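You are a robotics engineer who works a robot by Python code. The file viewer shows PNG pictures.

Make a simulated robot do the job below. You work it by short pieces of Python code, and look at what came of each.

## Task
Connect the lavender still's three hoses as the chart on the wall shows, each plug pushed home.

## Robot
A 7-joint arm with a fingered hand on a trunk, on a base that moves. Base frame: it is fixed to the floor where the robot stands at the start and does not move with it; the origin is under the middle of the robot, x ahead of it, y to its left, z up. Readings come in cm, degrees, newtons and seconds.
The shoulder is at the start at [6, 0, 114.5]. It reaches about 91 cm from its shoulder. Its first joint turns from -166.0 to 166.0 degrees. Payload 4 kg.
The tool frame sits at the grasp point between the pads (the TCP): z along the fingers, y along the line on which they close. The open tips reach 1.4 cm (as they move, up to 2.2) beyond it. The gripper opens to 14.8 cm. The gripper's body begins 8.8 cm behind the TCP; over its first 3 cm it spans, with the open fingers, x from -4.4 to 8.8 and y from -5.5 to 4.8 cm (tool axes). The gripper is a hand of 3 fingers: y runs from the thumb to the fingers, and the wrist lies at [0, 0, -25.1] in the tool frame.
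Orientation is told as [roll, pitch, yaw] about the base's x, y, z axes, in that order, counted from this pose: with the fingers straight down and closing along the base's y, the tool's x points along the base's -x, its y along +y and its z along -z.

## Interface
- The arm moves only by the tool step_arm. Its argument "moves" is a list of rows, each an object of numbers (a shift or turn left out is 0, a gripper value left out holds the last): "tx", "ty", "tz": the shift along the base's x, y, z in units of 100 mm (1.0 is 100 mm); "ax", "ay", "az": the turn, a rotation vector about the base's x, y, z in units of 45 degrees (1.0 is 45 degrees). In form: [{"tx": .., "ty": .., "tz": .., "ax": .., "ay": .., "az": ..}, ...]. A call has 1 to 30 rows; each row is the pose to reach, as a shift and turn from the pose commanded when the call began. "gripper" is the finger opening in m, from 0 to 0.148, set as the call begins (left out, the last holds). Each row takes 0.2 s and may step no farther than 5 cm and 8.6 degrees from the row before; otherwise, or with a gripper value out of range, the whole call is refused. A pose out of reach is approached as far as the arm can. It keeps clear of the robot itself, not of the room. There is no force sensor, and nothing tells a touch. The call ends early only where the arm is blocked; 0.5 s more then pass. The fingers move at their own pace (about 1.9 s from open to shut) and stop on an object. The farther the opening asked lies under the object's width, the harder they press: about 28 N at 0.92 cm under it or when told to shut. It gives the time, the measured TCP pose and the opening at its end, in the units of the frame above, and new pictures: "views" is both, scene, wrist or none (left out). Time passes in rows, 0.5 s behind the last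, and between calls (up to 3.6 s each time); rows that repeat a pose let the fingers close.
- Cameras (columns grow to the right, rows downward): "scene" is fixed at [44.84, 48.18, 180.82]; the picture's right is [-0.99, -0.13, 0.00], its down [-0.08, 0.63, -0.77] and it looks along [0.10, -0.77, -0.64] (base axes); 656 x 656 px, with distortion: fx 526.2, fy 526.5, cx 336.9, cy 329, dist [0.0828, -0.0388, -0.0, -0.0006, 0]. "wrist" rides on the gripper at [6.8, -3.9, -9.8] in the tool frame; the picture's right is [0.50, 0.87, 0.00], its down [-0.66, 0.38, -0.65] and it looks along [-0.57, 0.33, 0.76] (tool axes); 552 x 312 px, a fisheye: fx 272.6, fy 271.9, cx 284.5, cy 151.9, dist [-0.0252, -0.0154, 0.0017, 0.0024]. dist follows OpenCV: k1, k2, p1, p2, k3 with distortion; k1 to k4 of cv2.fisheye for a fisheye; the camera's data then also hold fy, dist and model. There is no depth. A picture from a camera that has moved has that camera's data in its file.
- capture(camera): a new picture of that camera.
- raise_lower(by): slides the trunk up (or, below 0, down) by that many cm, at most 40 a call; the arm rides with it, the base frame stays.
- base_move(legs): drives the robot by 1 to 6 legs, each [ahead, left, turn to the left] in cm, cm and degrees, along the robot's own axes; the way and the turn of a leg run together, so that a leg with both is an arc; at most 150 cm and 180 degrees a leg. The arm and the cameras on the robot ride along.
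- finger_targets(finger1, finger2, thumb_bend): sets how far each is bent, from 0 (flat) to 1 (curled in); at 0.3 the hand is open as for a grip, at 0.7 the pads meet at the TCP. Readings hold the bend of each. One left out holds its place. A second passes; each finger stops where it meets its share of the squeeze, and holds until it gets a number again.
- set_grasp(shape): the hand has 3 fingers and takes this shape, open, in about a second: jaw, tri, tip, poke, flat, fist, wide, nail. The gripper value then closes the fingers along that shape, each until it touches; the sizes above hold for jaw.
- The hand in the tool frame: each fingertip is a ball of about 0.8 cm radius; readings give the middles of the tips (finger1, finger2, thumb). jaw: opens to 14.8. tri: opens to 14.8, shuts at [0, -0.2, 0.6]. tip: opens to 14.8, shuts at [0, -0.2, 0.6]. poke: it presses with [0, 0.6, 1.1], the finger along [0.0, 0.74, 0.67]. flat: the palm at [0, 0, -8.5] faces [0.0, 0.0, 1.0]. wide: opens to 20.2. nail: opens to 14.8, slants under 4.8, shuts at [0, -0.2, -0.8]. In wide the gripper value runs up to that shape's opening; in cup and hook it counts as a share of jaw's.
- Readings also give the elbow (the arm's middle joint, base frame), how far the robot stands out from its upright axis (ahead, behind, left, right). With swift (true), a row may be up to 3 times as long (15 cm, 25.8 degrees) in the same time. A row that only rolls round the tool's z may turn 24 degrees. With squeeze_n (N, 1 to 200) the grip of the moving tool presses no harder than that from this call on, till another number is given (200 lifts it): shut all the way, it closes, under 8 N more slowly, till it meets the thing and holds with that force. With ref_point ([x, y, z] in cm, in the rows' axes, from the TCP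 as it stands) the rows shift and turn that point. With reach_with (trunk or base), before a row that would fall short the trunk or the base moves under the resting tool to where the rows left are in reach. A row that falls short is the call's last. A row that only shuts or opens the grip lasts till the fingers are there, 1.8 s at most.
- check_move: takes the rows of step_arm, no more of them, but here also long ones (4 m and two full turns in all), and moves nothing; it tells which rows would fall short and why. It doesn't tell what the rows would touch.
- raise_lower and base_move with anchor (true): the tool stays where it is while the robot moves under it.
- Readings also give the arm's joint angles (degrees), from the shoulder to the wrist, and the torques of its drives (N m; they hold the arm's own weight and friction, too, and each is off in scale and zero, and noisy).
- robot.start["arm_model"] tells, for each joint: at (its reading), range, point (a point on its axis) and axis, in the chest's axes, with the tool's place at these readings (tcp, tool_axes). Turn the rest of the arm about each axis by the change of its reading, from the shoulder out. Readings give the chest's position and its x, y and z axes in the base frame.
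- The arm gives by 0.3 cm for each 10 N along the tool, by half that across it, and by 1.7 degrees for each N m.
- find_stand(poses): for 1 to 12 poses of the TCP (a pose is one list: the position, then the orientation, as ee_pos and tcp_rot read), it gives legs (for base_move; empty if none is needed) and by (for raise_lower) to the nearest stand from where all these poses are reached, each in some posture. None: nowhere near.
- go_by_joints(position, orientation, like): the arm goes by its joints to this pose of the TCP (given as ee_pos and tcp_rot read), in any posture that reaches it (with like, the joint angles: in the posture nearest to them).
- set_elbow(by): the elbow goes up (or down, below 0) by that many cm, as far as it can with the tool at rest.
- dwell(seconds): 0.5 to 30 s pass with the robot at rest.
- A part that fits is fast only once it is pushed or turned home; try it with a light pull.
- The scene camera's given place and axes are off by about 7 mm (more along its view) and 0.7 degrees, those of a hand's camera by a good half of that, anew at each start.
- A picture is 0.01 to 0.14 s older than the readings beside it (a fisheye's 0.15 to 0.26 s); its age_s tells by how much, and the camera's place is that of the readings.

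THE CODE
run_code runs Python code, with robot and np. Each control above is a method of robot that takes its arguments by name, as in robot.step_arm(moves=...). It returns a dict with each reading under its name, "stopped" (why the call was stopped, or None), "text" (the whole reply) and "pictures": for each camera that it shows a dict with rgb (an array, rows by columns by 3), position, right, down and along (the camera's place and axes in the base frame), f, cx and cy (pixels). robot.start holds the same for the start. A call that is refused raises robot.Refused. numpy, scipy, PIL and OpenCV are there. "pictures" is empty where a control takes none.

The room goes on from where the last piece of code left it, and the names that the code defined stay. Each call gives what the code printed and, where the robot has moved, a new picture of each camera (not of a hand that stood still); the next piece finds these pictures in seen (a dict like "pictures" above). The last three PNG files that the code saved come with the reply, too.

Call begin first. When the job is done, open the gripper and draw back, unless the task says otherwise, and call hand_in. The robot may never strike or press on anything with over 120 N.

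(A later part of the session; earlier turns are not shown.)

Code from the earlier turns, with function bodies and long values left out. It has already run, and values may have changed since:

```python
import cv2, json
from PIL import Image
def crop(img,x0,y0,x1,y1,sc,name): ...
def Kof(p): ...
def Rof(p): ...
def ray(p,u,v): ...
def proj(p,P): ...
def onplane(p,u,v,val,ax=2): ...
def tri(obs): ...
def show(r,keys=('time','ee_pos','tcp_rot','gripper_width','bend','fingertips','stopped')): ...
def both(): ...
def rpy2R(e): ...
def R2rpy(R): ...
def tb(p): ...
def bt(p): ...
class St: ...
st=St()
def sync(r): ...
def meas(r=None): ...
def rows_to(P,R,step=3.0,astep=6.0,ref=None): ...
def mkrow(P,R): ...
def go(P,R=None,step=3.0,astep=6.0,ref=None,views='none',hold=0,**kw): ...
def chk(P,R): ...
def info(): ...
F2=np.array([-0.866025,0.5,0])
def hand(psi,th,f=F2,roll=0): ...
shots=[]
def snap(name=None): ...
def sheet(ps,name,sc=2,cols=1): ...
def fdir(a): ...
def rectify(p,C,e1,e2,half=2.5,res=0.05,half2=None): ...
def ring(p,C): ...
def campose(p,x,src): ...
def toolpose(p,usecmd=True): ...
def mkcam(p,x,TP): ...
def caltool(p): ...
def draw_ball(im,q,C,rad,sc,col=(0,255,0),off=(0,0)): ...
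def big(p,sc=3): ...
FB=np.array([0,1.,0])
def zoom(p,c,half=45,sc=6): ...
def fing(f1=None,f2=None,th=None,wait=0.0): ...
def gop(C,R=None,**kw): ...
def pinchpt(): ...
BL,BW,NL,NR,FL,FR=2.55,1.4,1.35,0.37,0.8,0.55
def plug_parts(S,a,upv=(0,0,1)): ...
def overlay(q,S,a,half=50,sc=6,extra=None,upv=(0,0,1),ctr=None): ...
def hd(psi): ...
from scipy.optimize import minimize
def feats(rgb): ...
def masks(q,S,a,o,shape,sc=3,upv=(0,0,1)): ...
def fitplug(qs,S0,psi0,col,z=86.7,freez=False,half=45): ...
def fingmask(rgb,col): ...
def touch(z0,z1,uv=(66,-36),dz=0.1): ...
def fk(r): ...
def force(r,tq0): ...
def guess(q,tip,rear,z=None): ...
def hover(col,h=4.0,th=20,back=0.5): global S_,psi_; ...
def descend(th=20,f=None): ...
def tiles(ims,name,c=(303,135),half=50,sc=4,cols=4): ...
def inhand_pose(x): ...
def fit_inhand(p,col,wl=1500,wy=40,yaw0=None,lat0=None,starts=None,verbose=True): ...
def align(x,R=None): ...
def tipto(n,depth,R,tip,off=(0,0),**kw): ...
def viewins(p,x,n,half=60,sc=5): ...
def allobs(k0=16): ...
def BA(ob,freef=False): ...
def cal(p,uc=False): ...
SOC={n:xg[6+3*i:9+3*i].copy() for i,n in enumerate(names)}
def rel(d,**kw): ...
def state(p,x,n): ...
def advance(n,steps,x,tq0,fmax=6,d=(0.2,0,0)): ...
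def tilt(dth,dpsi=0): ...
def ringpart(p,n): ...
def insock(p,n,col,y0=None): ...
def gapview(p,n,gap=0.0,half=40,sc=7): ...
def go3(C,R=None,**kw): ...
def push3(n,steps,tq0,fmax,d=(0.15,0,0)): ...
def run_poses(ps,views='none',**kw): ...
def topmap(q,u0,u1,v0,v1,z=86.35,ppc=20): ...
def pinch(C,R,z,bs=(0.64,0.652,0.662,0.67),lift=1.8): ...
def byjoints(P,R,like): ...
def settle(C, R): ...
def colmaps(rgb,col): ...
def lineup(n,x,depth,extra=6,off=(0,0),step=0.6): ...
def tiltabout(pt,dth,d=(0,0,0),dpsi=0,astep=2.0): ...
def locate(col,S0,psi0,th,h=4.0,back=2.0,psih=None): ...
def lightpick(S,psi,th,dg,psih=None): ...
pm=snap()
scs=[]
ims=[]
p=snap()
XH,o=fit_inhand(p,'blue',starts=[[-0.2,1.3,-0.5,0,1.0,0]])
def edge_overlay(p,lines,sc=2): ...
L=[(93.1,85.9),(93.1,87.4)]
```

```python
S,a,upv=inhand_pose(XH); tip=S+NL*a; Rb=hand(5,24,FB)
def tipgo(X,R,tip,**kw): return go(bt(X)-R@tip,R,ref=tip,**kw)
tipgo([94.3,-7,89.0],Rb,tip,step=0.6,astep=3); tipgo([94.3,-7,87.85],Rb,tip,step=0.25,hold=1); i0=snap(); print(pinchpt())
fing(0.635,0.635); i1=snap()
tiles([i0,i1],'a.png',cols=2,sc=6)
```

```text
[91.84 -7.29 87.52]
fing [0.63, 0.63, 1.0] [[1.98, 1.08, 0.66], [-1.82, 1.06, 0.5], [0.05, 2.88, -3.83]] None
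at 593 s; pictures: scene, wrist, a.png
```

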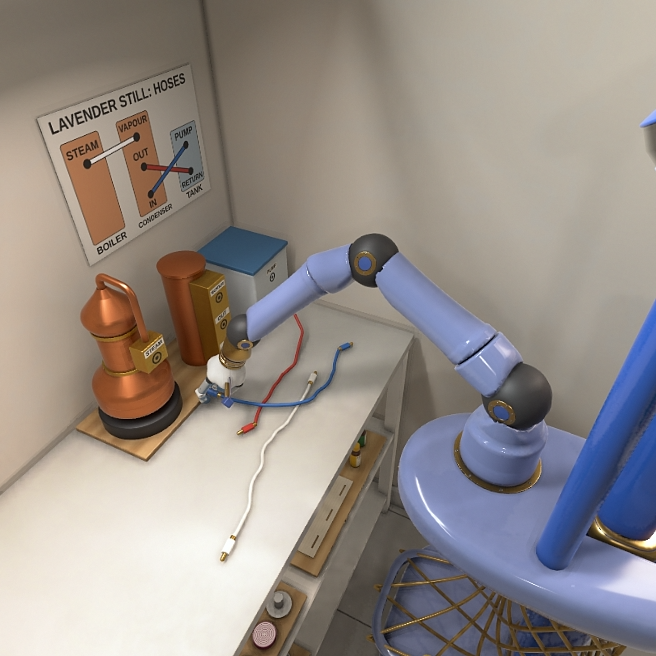

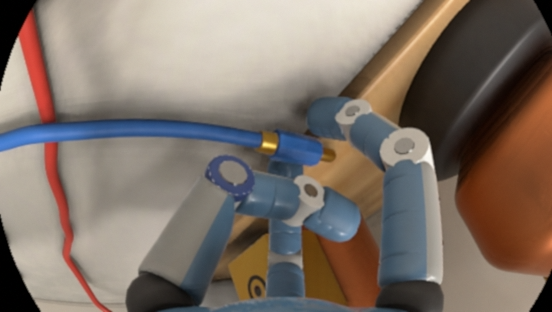

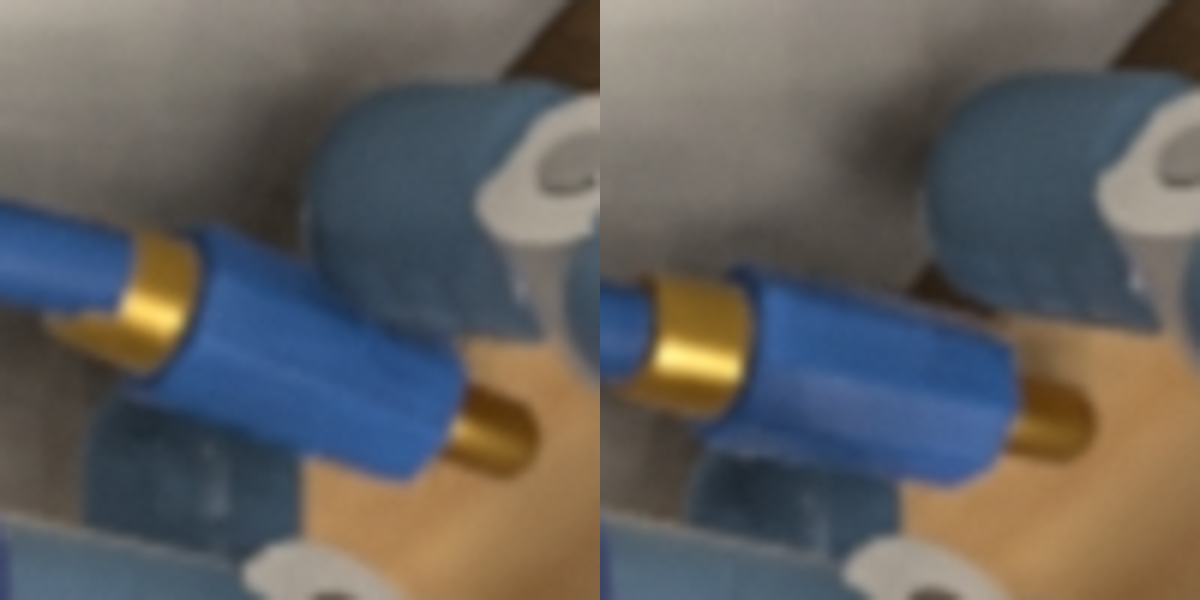

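```python
def fit5(ps_,S0,psi0,pit0,col,half=45,prior=None):
    dat=[]
    def ax(x): return np.array([np.cos(np.radians(x[3]*10))*np.cos(np.radians(x[4]*10)),np.sin(np.radians(x[3]*10))*np.cos(np.radians(x[4]*10)),np.sin(np.radians(x[4]*10))])
    x0=np.r_[S0,psi0/10,pit0/10]
    for p in ps_:
        q=cal(p); c=np.round(proj(q,bt(np.array(S0)-1.0*ax(x0)))).astype(int); o=c-half
        im=cv2.copyMakeBorder(q['rgb'],200,200,200,200,cv2.BORDER_REPLICATE)[o[1]+200:o[1]+200+2*half,o[0]+200:o[0]+200+2*half]
        br,bo=colmaps(im,col); w=1-cv2.dilate(fingmask(im,col).astype(np.uint8),np.ones((2,2),np.uint8)).astype(np.float32)
        f=proj(q,bt(np.array(S0)-(BL+0.5)*ax(x0)))-o; Y,X=np.mgrid[:2*half,:2*half]; d=c-o-f; d=d/np.linalg.norm(d)
        if bo is not None: w[((X-f[0])*d[0]+(Y-f[1])*d[1]<1)&(bo>0.2)]=0
        dat.append((q,o,br,bo,w))
    def cost(x):
        e=0
        for q,o,br,bo,w in dat:
            m1,m2=masks(q,bt(x[:3]),bt(ax(x)),o,br.shape); e+=0.6*(w*(m1-br)**2).sum()
            if bo is not None: e+=(w*(m2-bo)**2).sum()
        return e+(prior(x[:3],ax(x)) if prior else 0)
    x=x0
    for it in range(3):
        so=minimize(cost,x,method='Nelder-Mead',options=dict(initial_simplex=np.vstack([x,x+0.3/(it+1)*np.eye(5)]),xatol=0.005,fatol=0.05)); x=so.x
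    print('fit5',x[:3],x[3:]*10,'ferrule end',x[:3]-(BL+FL)*ax(x),round(so.fun))
    return x[:3],ax(x),np.hstack([overlay(d_[0],bt(x[:3]),bt(ax(x)),45,5) for d_ in dat])
fing(0.6,0.6); gop([90.2,-7.3,89.3],hand(5,38,FB),step=0.5,astep=3,hold=2); i2=snap()
Sw,aw,o=fit5([i1,i2],[93.1,-7.3,87.5],5,16,'blue'); Image.fromarray(o).save('a.png')
Sw,aw,o=fit5([i1,i2],Sw,5,16,'blue',prior=lambda S,a:2000*((S-(BL+FL)*a)[2]-86.45)**2); Image.fromarray(o).save('b.png')
```

```text
fing [0.6, 0.6, 1.0] [[2.3, 1.15, 0.63], [-2.46, 1.33, 0.66], [0.05, 2.88, -3.83]] None
fit5 [92.85 -7.35 87.76] [6.64 8.13] ferrule end [89.56 -7.73 87.29] 378
fit5 [93.57 -7.65 87.45] [12.98 16.47] ferrule end [90.44 -8.37 86.5 ] 500
at 596 s; pictures: scene, wrist, a.png, b.png
```

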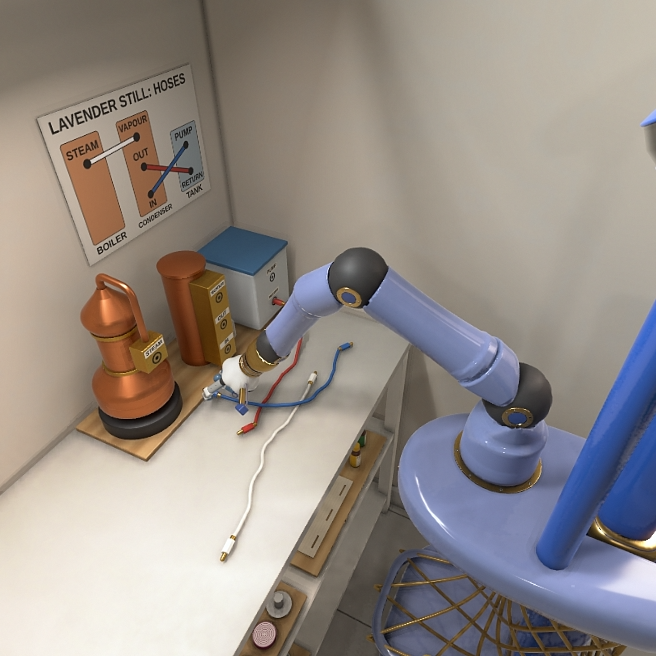

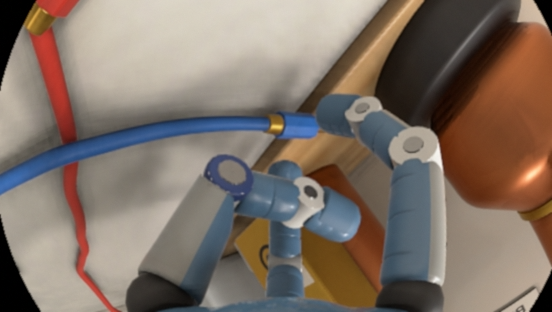

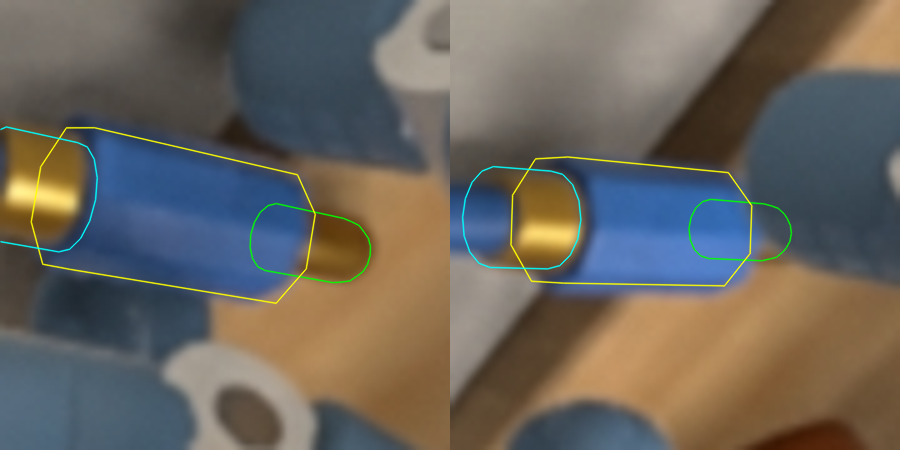

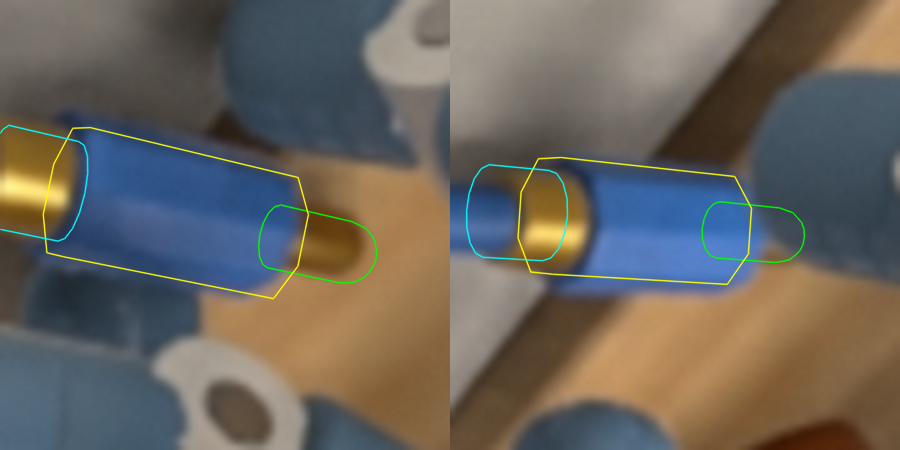

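```python
fing(0.62,0.62); gop([91.3,-7.6,88.2],hand(6,36,FB),step=0.5,hold=1); tq=np.array(st.r['joint torques']); gop([91.3,-7.6,87.3],step=0.3,hold=2); print(force(st.r,tq)); i3=snap()
Sw,aw,o=fit5([i2,i3],[93,-7.4,87.7],6,10,'blue'); Image.fromarray(o).save('b.png')
ims=[i3]
for b in (0.64,0.653,0.664): fing(b,b); ims.append(snap())
rel([-0.3,0,1.0],step=0.25,hold=1); ims.append(snap()); print(st.r['fingertips']); tiles(ims,'a.png',cols=5,sc=3)
```

```text
fing [0.62, 0.62, 1.0] [[1.97, 1.2, 0.6], [-2.07, 1.19, 0.59], [0.05, 2.88, -3.83]] None
[ 1.5   0.13 -1.65]
fit5 [94.18 -7.78 87.34] [14.52 15.04] ferrule end [91.04 -8.59 86.47] 303
fing [0.64, 0.64, 1.0] [[1.69, 1.04, 0.55], [-1.68, 1.04, 0.67], [0.05, 2.88, -3.83]] None
fing [0.65, 0.65, 1.0] [[1.44, 0.88, 0.58], [-1.49, 0.91, 0.61], [0.05, 2.88, -3.83]] None
fing [0.67, 0.66, 1.0] [[1.32, 0.68, 0.51], [-1.32, 0.72, 0.52], [0.05, 2.88, -3.83]] None
[[1.32, 0.68, 0.51], [-1.32, 0.72, 0.52], [0.05, 2.88, -3.83]]
at 604 s; pictures: scene, wrist, b.png, a.png
```

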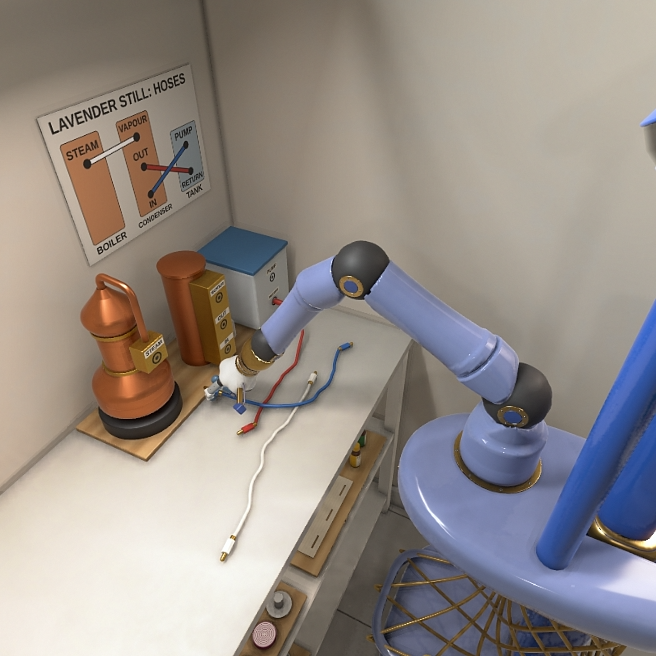

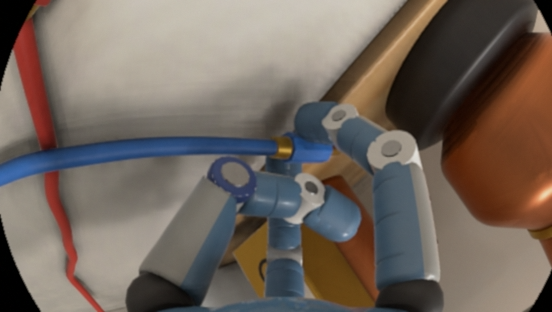

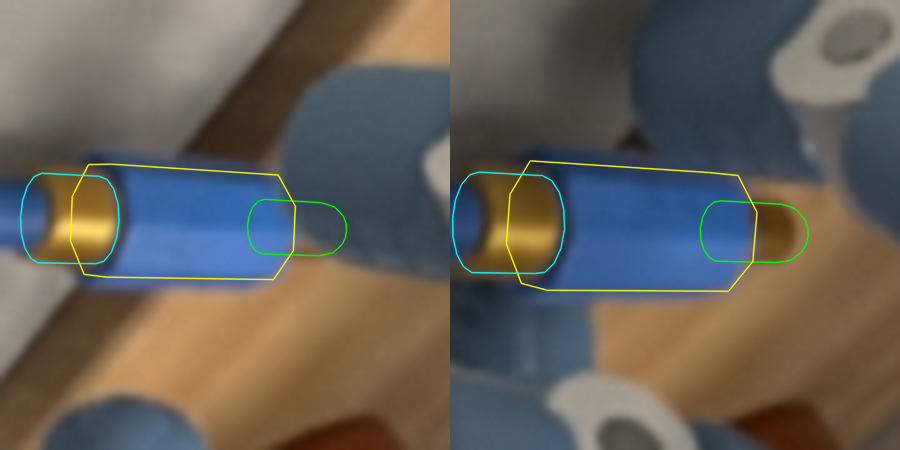

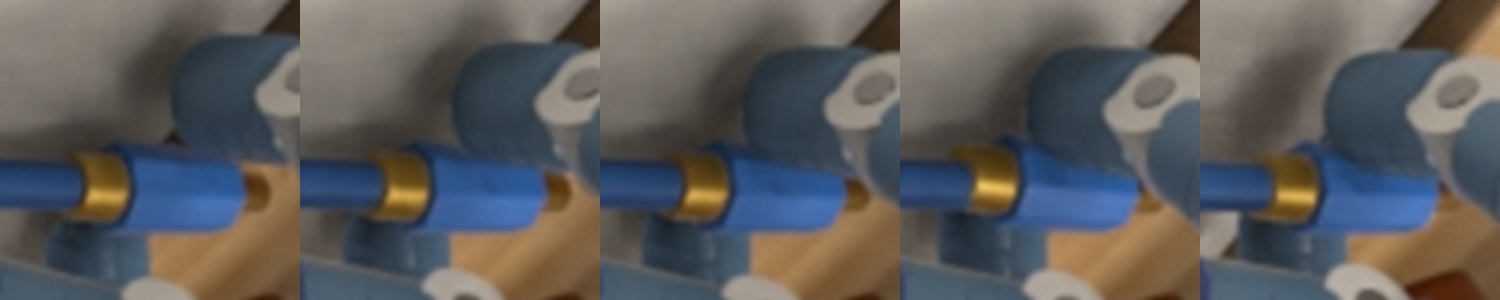

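```python
gop([87.5,-9,90.5],hand(3,30,FB),step=0.7,astep=3,hold=1); p=snap(); print(st.r['fingertips'])
XH,o=fit_inhand(p,'blue',starts=[[0,2.0,0,0,2.2,0],[0,2.2,0.2,0.3,1.8,0.4],[0,1.8,-0.2,0,2.6,0]]); Image.fromarray(o).save('b.png')
```

```text
[[1.32, 0.68, 0.51], [-1.32, 0.72, 0.52], [0.05, 2.88, -3.83]]
inhand [-0.    1.52  0.35  3.68 23.65 -3.44] yaw0 0.9 tip [0.18 3.63 1.43] axis-mid [-0.02  0.14 -0.31] behind shoulder 1.71 cost 139.1 135.5
at 606 s; pictures: scene, wrist, b.png
```

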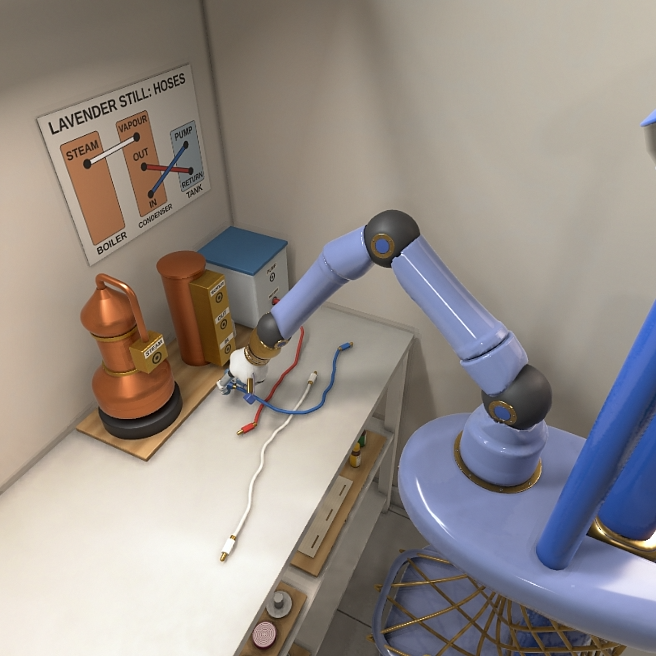

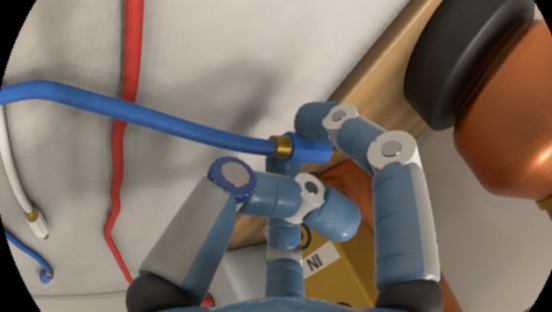

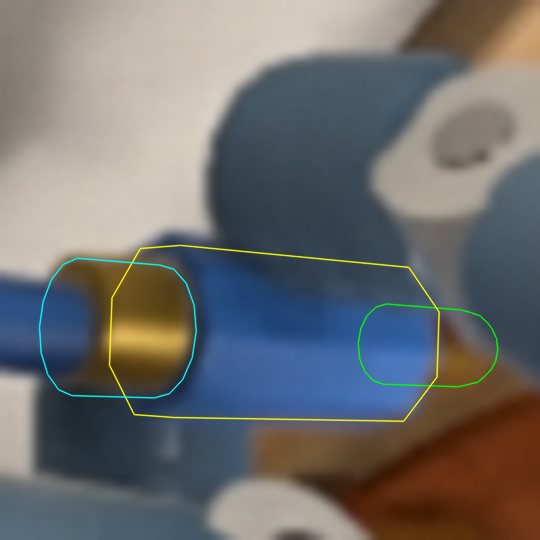

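```python
gop([87.5,-12,88.3],hand(0,27,FB),step=0.8,astep=3); i0=snap()
fing(0.673,0.673,wait=0.5); p=snap()
XH,o=fit_inhand(p,'blue',starts=[XH]); Image.fromarray(np.hstack([zoom(i0,np.array([305,138]),45,6)[0],o])).save('b.png')
```

```text
fing [0.67, 0.66, 1.0] [[1.39, 0.73, 0.68], [-1.33, 0.89, 0.53], [0.05, 2.88, -3.83]] None
inhand [ 0.02  1.54  0.43  3.17 24.39  6.82] yaw0 2.1 tip [0.18 3.67 1.4 ] axis-mid [-0.02  0.19 -0.42] behind shoulder 1.59 cost 260.5 259.6
at 609 s; pictures: scene, wrist, b.png
```

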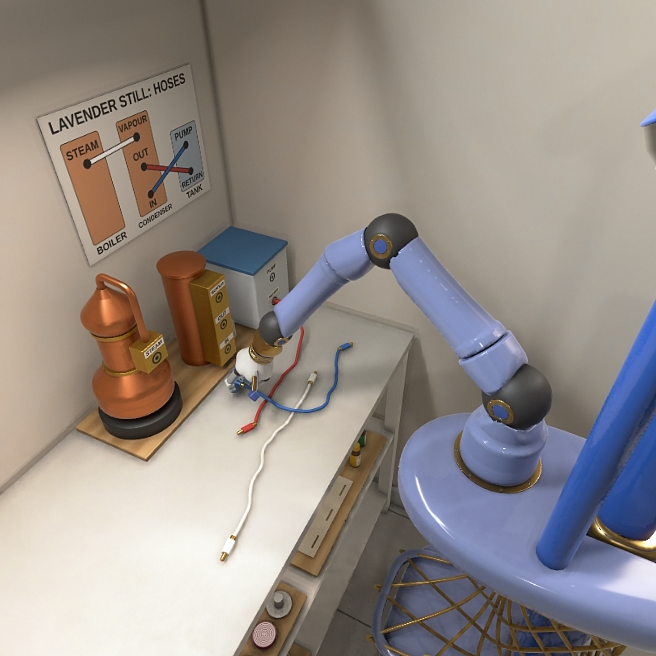

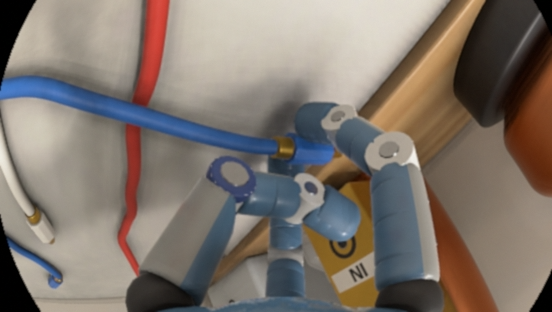

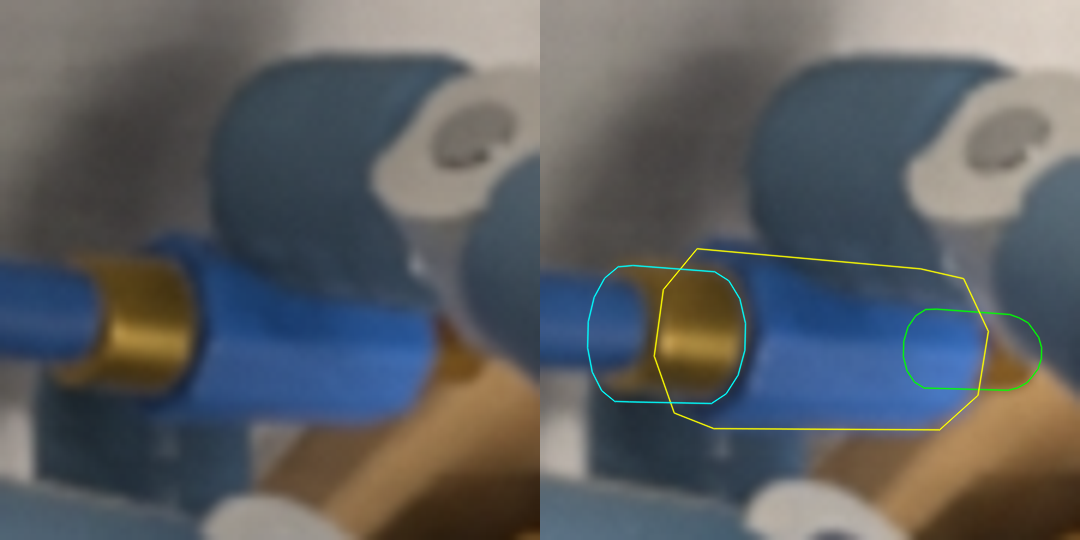

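```python
def fit_inhand(p,col,wl=1500,wy=40,yaw0=None,lat0=None,starts=None,verbose=True,noz=False):
    q=caltool(p); o=np.array([235,90]); im=p['rgb'][90:185,235:360]; br,bo=colmaps(im,col)
    w=1-cv2.dilate(fingmask(im,col).astype(np.uint8),np.ones((2,2),np.uint8)).astype(np.float32)
    st0=np.array(starts[0] if starts else [0,1.5,-0.3,0,2.0,0],float); S,a,upv=inhand_pose(st0); f0=proj(q,S-(BL+0.4)*a)-o
    Y,X=np.mgrid[:br.shape[0],:br.shape[1]]
    n,lab,stt,cen=cv2.connectedComponentsWithStats(((br>0.5)&(np.hypot(X-f0[0],Y-f0[1])<24)).astype(np.uint8))
    sc=[stt[k,4]/(1+(np.linalg.norm(cen[k]-f0)/12)**2) for k in range(1,n)]; cx,cy=cen[1+int(np.argmax(sc))]
    w[(X<cx-1)&(br<0.5)&((bo>0.2) if bo is not None else (abs(Y-cy)<8))]=0
    w[(im.min(2)>150)&(np.hypot(X-cx,Y-cy)<7)]=0
    wb=w*((np.hypot(X-cx,Y-cy)<16)|(noz&(X>cx+30)&(Y>cy-8)))
    tp=p['tips']; mid=(tp[0]+tp[1])/2; d=tp[0]-tp[1]
    yaw0=-np.degrees(np.arctan2(d[1]*0.94+d[2]*0.34,d[0])) if yaw0 is None else yaw0
    xl=mid[0] if lat0 is None else lat0
    def cost(x,pri=True):
        S,a,upv=inhand_pose(x); m1,m2=masks(q,S,a,o,br.shape,upv=upv)
        e=(wb*(m1-br)**2).sum()+((w*(m2-bo)**2).sum() if bo is not None else 0)
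        lat=(S+a*np.dot(mid-S,a))[0]
        return e+(wl*(lat-xl)**2+wy*(x[3]-yaw0/10)**2 if pri else 0)
    best=None
    for x in starts or [[0,1.7,-0.4,yaw0/10,2.0,0],[0,2.1,-0.3,yaw0/10,2.6,0.4],[0,1.4,-0.7,yaw0/10,1.8,-0.4]]:
        x=np.array(x,float)
        for it in range(3):
            so=minimize(cost,x,method='Nelder-Mead',options=dict(initial_simplex=np.vstack([x,x+(0.25,-0.15,0.08)[it]*np.eye(6)]),xatol=0.005,fatol=0.03,maxfev=600)); x=so.x
        if best is None or so.fun<best.fun: best=so
    S,a,upv=inhand_pose(best.x); c=S+a*np.dot(mid-S,a)
    if verbose: print('inhand',best.x*[1,1,1,10,10,30],'yaw0',round(yaw0,1),'tip',S+NL*a,'axis-mid',c-mid,'behind shoulder',round(np.dot(S-mid,a),2),'cost',round(best.fun,1),round(cost(best.x,False),1))
    return best.x,overlay(q,S,a,45,6,upv=upv,ctr=np.array([305,138]))
XH,o=fit_inhand(p,'blue',starts=[XH])
gop([87.5,-16,91.5],step=0.8); lineup('IN',XH,-0.9,1); p=snap(); tq0=np.array(st.r['joint torques']); XH,o2=fit_inhand(p,'blue',starts=[XH]); xx,_=fit_inhand(p,'blue',starts=[XH],wl=20,wy=2); X,imr=ringpart(p,'IN')
print(state(p,XH,'IN'),state(p,xx,'IN'),X-SOC['IN']); info()
Image.fromarray(np.hstack([zoom(p,np.array([320,145]),54,5)[0],viewins(p,XH,'IN',54,5),cv2.resize(imr,(540,540))])).save('a.png')
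```

```text
inhand [ 0.03  1.48  0.43  2.65 25.76  7.3 ] yaw0 2.1 tip [0.16 3.6  1.44] axis-mid [-0.    0.2  -0.41] behind shoulder 1.53 cost 76.4 76.3
inhand [-0.03  1.6   0.32  3.27 21.12 12.79] yaw0 2.9 tip [0.13 3.74 1.36] axis-mid [-0.01  0.15 -0.38] behind shoulder 1.73 cost 71.1 71.0
inhand [-0.09  1.68  0.28  4.21 20.47 13.76] yaw0 2.9 tip [0.13 3.8  1.4 ] axis-mid [-0.07  0.13 -0.33] behind shoulder 1.8 cost 68.6 68.5
(array([-0.71,  0.07,  0.22]), array([0.99, 0.01, 0.1 ])) (array([-0.64,  0.06,  0.22]), array([0.99, 0.03, 0.11])) [0.   0.07 0.04]
t 613.0 tcp(uvz) [ 89.2  -17.8   92.09] err [ 0.09  0.14 -0.1 ] aerr [-0.23 -0.23  0.01] 
 q [31.1, 52.6, 33.9, 89.0, -56.0, 25.3, 35.5] elbow [ 51.34 -22.79 133.06] 
 tips [[1.26, 0.67, 0.59], [-1.33, 0.78, 0.67], [0.05, 2.88, -3.83]] [0.67, 0.66, 1.0] tq [0.93, -16.33, 3.51, -5.52, -0.15, -0.52, -0.14]
at 613 s; pictures: scene, wrist, a.png
```

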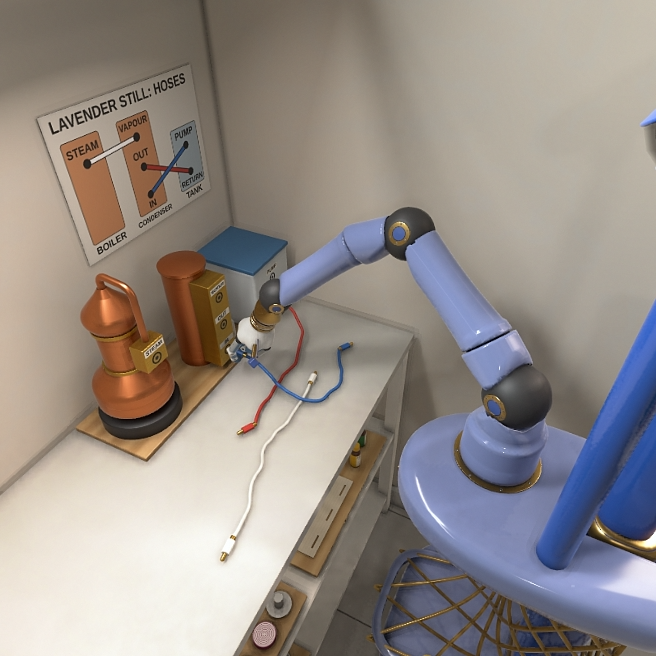

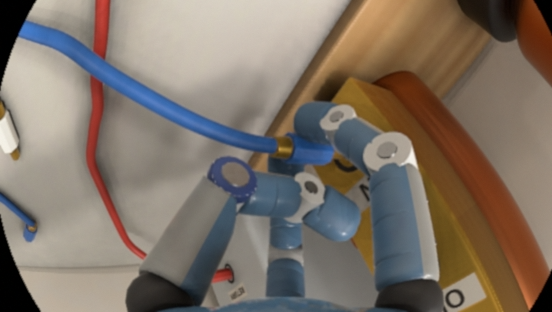

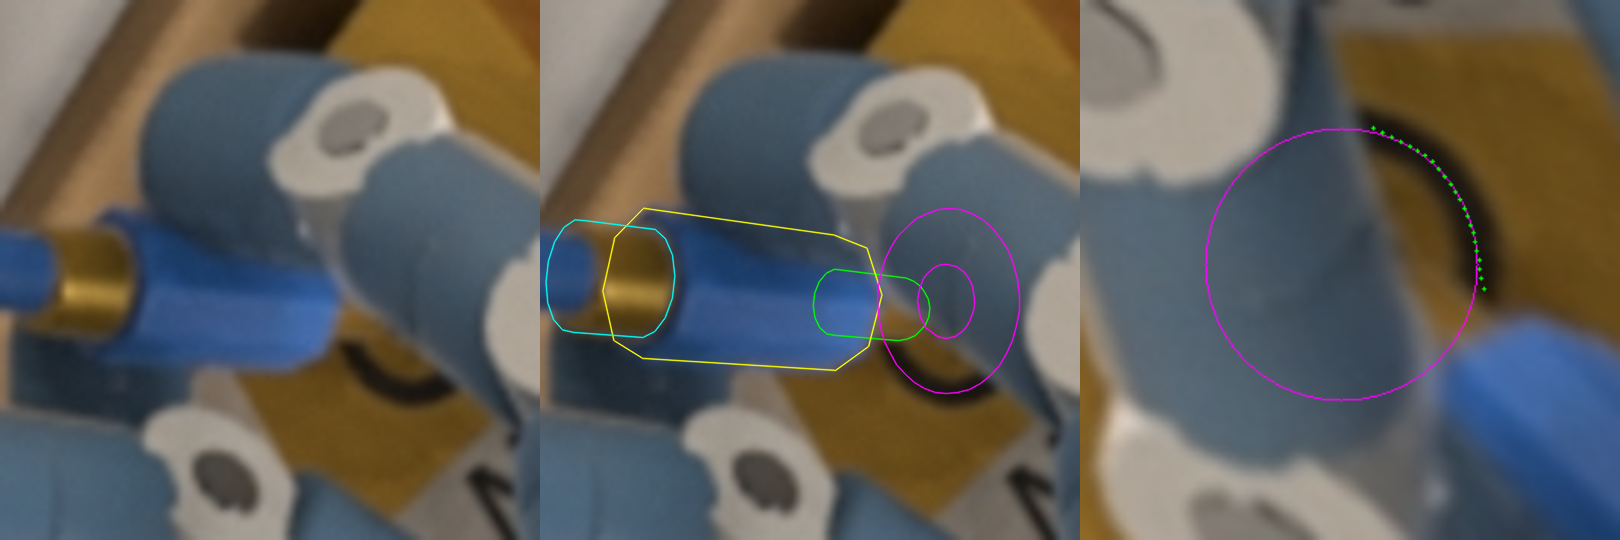

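```python
S,a,upv=inhand_pose(XH); tip=S+NL*a
tiltabout(tip,-4.5,(0.35,0,-0.17)); tq0=np.array(st.r['joint torques']); out=[snap()]
out+=advance('IN',7,XH,tq0,4.5,d=(0.17,0,0))
tiles(out,'a.png',c=(315,145),half=50,sc=4,cols=4)
def insock(p,n,col,x0):
    x,o=fit_inhand(p,col,wy=10,verbose=False,starts=[x0]); X,im=ringpart(p,n)
    S,a,upv=inhand_pose(x); P,R=toolpose(p,False); Sw=tb(P+R@S)-X; aw=tb(R@a); mid=p['tips'][:2].mean(0)
    cross=Sw+aw*(-Sw[0]/aw[0]); vd=tb(cal(p)['position'])-X; vd/=np.linalg.norm(vd)
    k=-np.dot(cross[1:],vd[1:])/np.dot(vd[1:],vd[1:])
    print('gap',round(-Sw[0],2),'ray-corrected',round(-(Sw[0]+k*vd[0]),2),'axis at face',cross[1:],'yaw,pitch',np.degrees(aw[1:]).round(1),'ring',(X-SOC[n])[1:],'pinch behind',round(np.dot(S-mid,a),2),'h',round(np.dot(mid-S,upv),2),'tips-soc',tb(P+R@mid)-SOC[n])
    return x,viewins(p,x,n,50,5),im
r_=insock(out[-1],'IN','blue',XH); Image.fromarray(r_[1]).save('b.png')
```

```text
0 tip [-0.23 -0.08 -0.03] F [ 0.2 -0.1 -0.3] err [ 0.09 -0.05 -0.17] [ 1.26  0.67  0.59 -1.33  0.78  0.67]
1 tip [-0.16  0.02  0.09] F [ 0.1 -0.  -0.5] err [-0.05  0.05 -0.12] [ 1.26  0.67  0.59 -1.33  0.78  0.67]
2 tip [ 0.09  0.07 -0.  ] F [-0.2 -0.   0.2] err [-0.05  0.07 -0.13] [ 1.26  0.67  0.59 -1.33  0.78  0.67]
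3 tip [ 0.17 -0.13 -0.06] F [-0.9  0.  -0. ] err [-0.09 -0.15 -0.18] [ 1.19  0.57  0.52 -1.3   0.82  0.43]
4 tip [ 0.34 -0.01 -0.08] F [-1.8 -0.2 -0.7] err [-0.07  0.   -0.18] [ 1.19  0.57  0.52 -1.34  0.73  0.47]
5 tip [ 0.44 -0.08  0.04] F [-3.  -0.3 -0.8] err [-0.13 -0.12  0.  ] [ 1.14  0.48  0.5  -1.36  0.64  0.52]
6 tip [ 0.66 -0.02 -0.04] F [-3.8 -0.2 -0.6] err [-0.06  0.01 -0.12] [ 1.21  0.36  0.55 -1.36  0.64  0.52]
gap 0.92 ray-corrected 0.82 axis at face [0.08 0.06] yaw,pitch [3.5 4.4] ring [ 0.01 -0.01] pinch behind 1.77 h -0.33 tips-soc [-2.66 -0.07 -0.52]
at 618 s; pictures: scene, wrist, a.png, b.png
```

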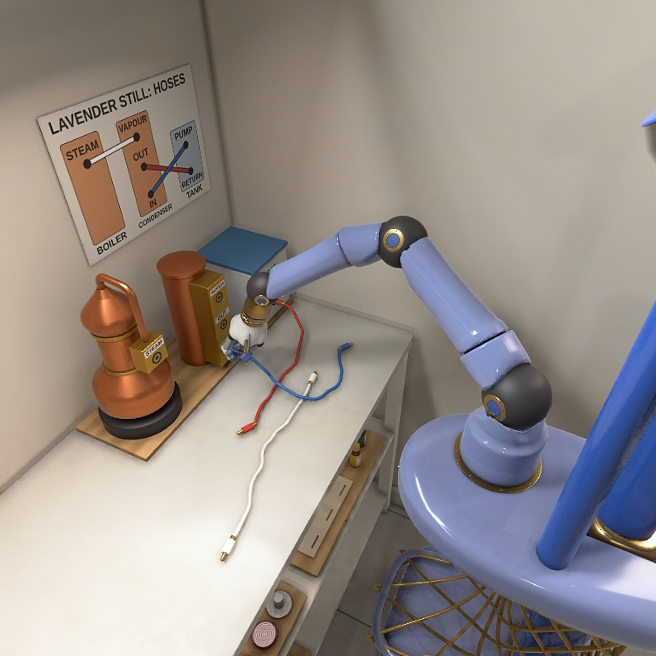

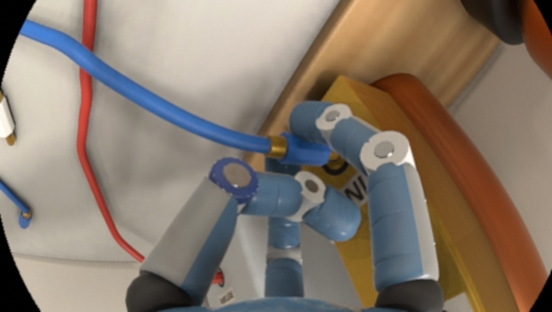

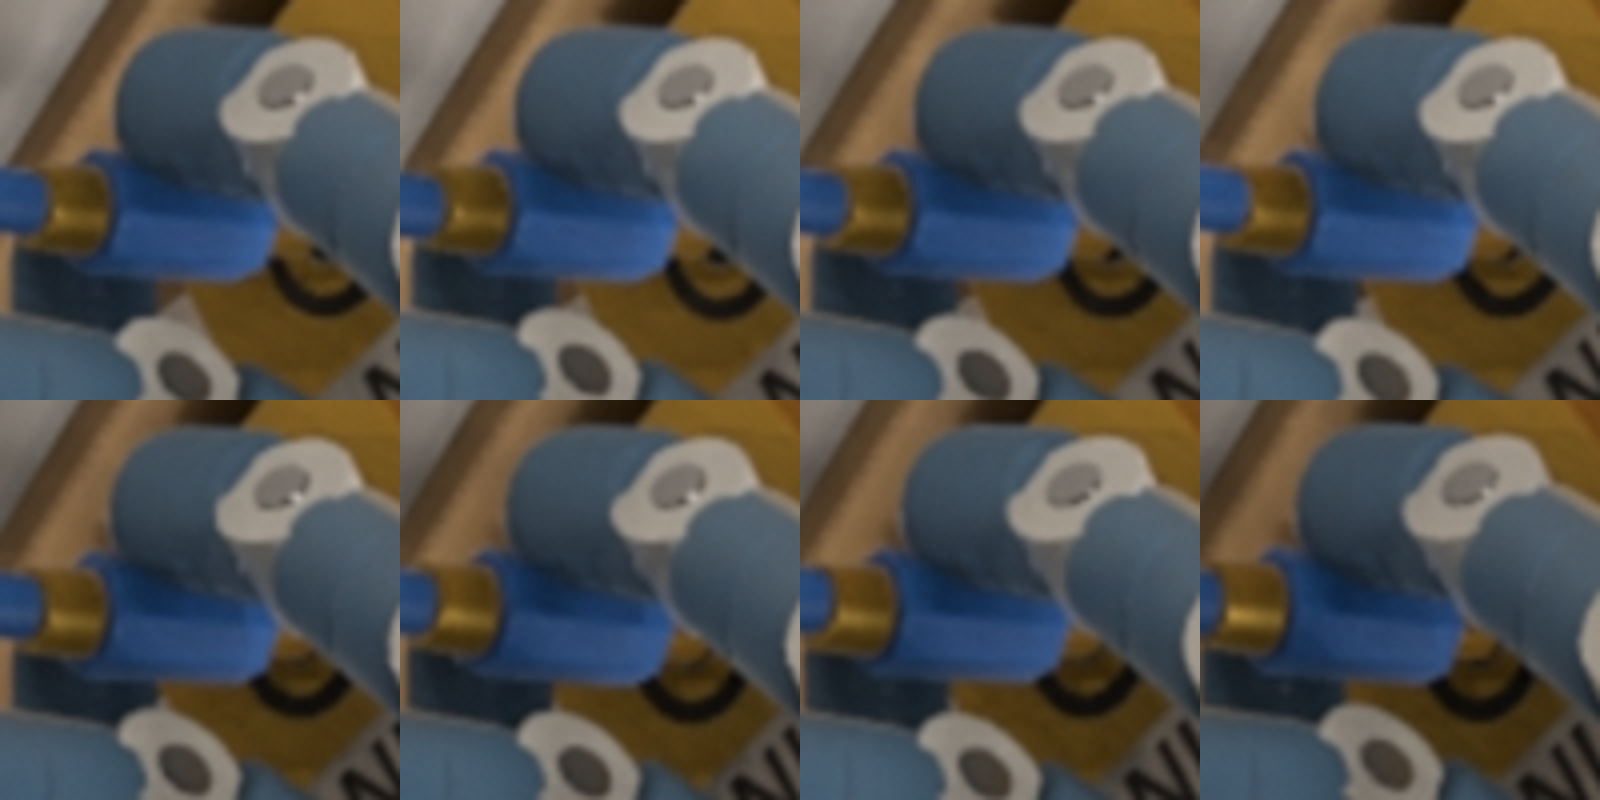

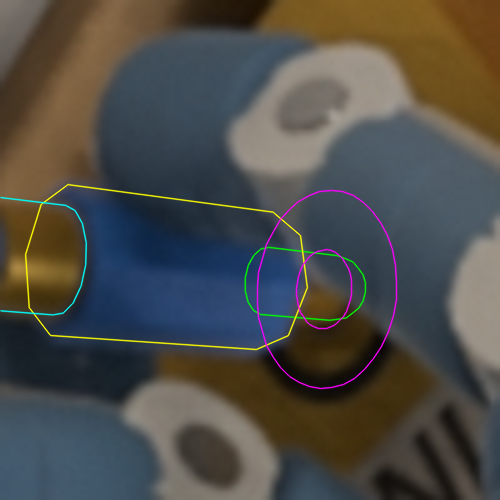

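```python
XH=r_[0]; out=[]
for d in [(0.05,0.1,0.17),(0.15,0,0),(0.15,0,0),(0.15,0,0)]:
    out+=advance('IN',1,XH,tq0,8,d=d); r_=insock(out[-1],'IN','blue',XH); XH=r_[0]
tiles(out,'a.png',c=(315,145),half=50,sc=4,cols=4)
```

```text
0 tip [0.45 0.2  0.24] F [-3.8 -0.2 -1.5] err [-0.03  0.02 -0.12] [ 1.21  0.36  0.55 -1.36  0.64  0.52]
gap 0.94 ray-corrected 0.67 axis at face [0.22 0.18] yaw,pitch [4.3 2.4] ring [-0.02 -0.05] pinch behind 1.71 h -0.34 tips-soc [-2.63  0.02 -0.36]
0 tip [0.64 0.14 0.23] F [-1.2 -0.3 -1.7] err [-0.07 -0.08 -0.02] [ 1.43  1.26  0.7  -1.19  0.88  0.8 ]
gap 1.19 ray-corrected 0.95 axis at face [0.12 0.23] yaw,pitch [-1.8 -4.2] ring [-0.12 -0.02] pinch behind 0.56 h -0.53 tips-soc [-1.78  0.1  -0.26]
0 tip [0.42 0.12 0.15] F [ 0.5  0.1 -0.8] err [ 0.15  0.02 -0.11] [ 1.15  0.81  0.85 -1.32  0.44  0.44]
gap 1.11 ray-corrected 0.98 axis at face [0.01 0.2 ] yaw,pitch [-1.4 -4.8] ring [-0.04 -0.08] pinch behind 0.82 h -0.6 tips-soc [-1.98  0.02 -0.38]
0 tip [0.32 0.02 0.12] F [-0.3  0.1 -1.4] err [ 0.06  0.03 -0.18] [ 1.23  0.69  0.75 -1.33  0.73  0.68]
gap 0.88 ray-corrected 0.86 axis at face [0.   0.03] yaw,pitch [-0.9 -3.7] ring [ 0.04 -0.08] pinch behind 0.88 h -0.41 tips-soc [-1.79  0.11 -0.39]
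at 622 s; pictures: scene, wrist, a.png
```

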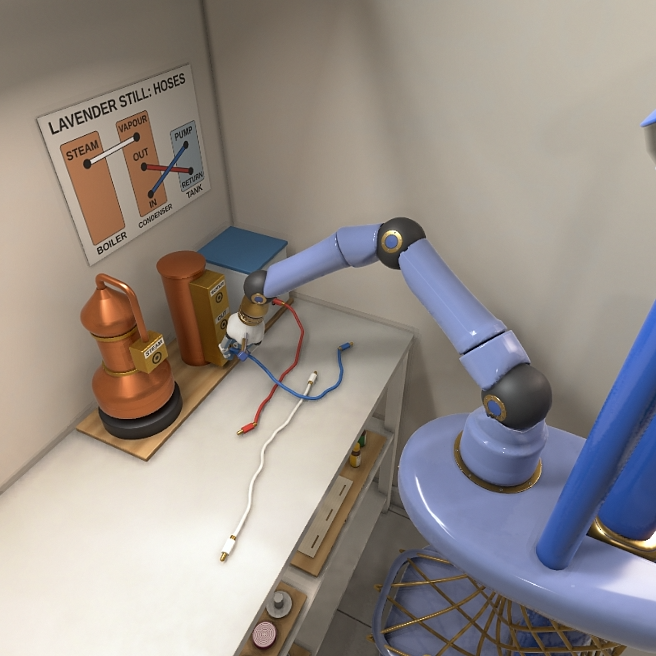

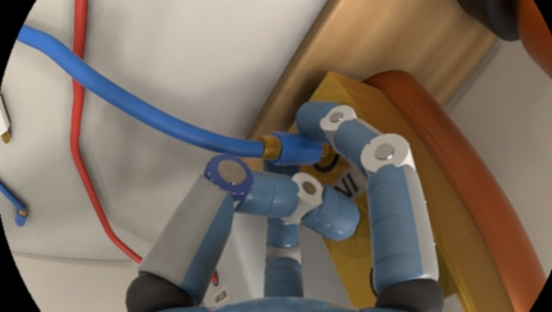

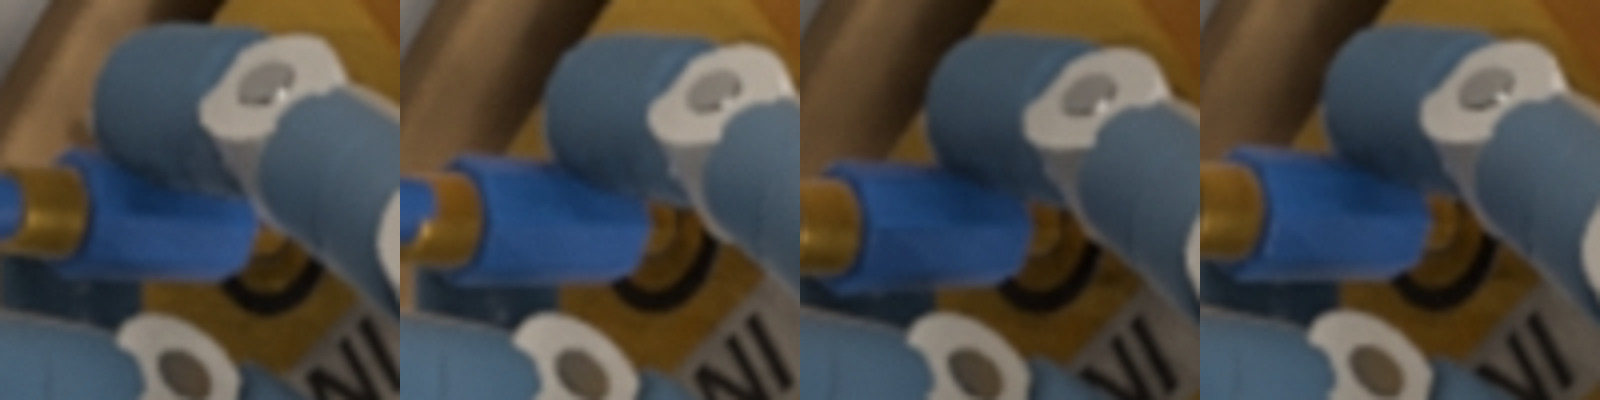

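```python
fing(0.661,0.661); out=[snap()]
for k in range(3):
    rel([-0.62,0,-0.03],step=0.25); out.append(snap()); print(st.r['fingertips'][:2],force(st.r,tq0))
tiles(out,'a.png',c=(315,145),half=50,sc=4,cols=4)
x0=XH.copy(); x0[1]=2.6; r_=insock(out[-1],'IN','blue',x0); Image.fromarray(r_[1]).save('b.png')
```

```text
fing [0.65, 0.66, 0.99] [[1.35, 0.79, 0.61], [-1.43, 0.64, 0.5], [-0.01, 2.82, -3.82]] None
[[1.24, 0.83, 0.54], [-1.32, 0.83, 0.58]] [ 0.65 -0.03 -0.71]
[[1.24, 0.83, 0.54], [-1.32, 0.83, 0.58]] [ 0.95 -0.02 -1.  ]
[[1.24, 0.83, 0.54], [-1.32, 0.83, 0.58]] [ 0.74 -0.27 -0.36]
gap -0.34 ray-corrected 2.96 axis at face [-0.37 -4.  ] yaw,pitch [ -6.6 -17.5] ring [-0.05 -0.05] pinch behind 4.97 h 1.53 tips-soc [-3.61  0.09 -0.31]
at 625 s; pictures: scene, wrist, a.png, b.png
```

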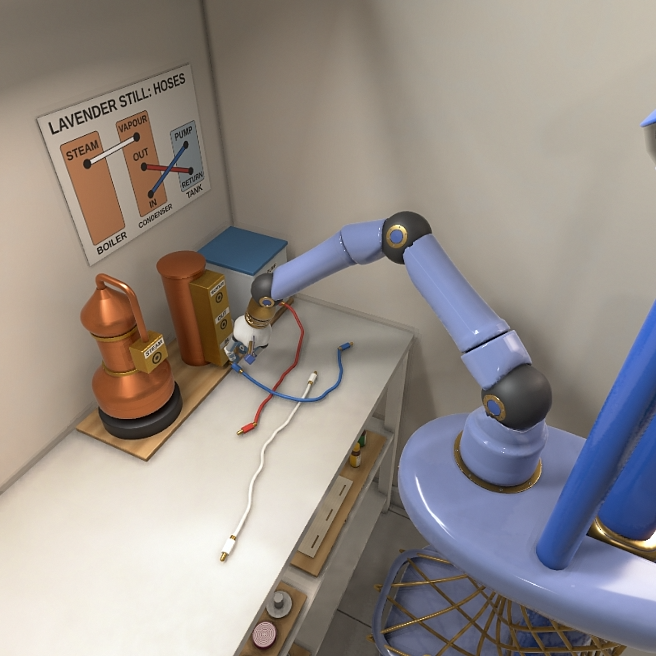

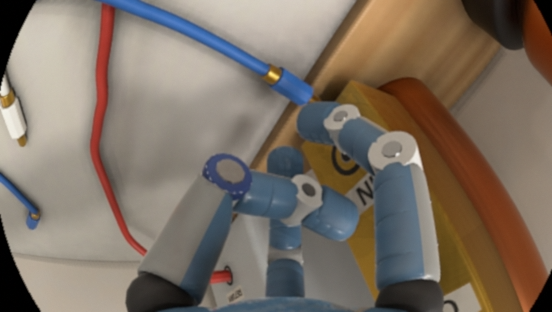

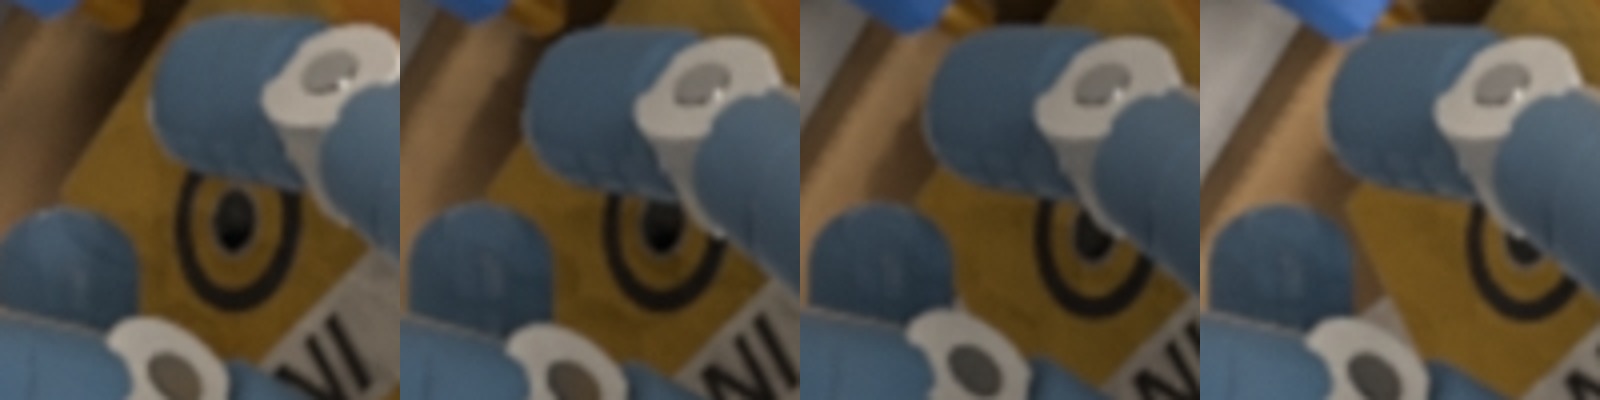

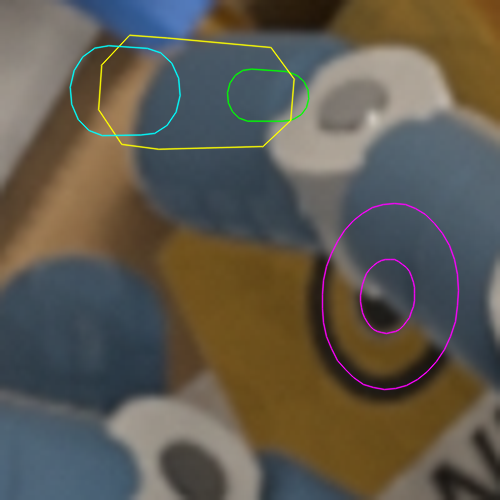

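```python
fing(0.58,0.58); gop([88.5,-17.5,92],hand(0,25,FB),hold=2); pa=snap()
gop([86.5,-18,92],hand(-45,15,FB),hold=2); pb=snap()
gop([87,-18.5,92],hand(25,15,F2),hold=2); pc=snap(); info()
Sw,aw,o=fit5([pa,pb,pc],[92.9,-17.5,87.6],-5,12,'blue'); Image.fromarray(o).save('a.png'); sheet([pa,pb,pc],'b.png',sc=1,cols=3)
```

```text
fing [0.57, 0.57, 0.99] [[2.75, 1.63, 0.57], [-2.65, 1.62, 0.66], [-0.01, 2.82, -3.82]] None
t 634.1 tcp(uvz) [ 86.74 -19.39  92.43] err [-0.06  0.04 -0.04] aerr [0.17 0.04 0.36] 
 q [44.5, 66.8, 59.2, 76.9, -56.1, 53.4, -66.4] elbow [ 50.84 -29.61 126.71] 
 tips [[2.77, 1.59, 0.59], [-2.65, 1.62, 0.66], [-0.01, 2.82, -3.82]] [0.57, 0.57, 1.0] tq [1.06, -17.59, 6.05, -3.7, -0.05, -0.38, -0.07]
fit5 [ 92.71 -17.48  87.92] [-10.76  17.07] ferrule end [ 89.56 -16.89  86.94] 1379
at 634 s; pictures: scene, wrist, a.png, b.png
```

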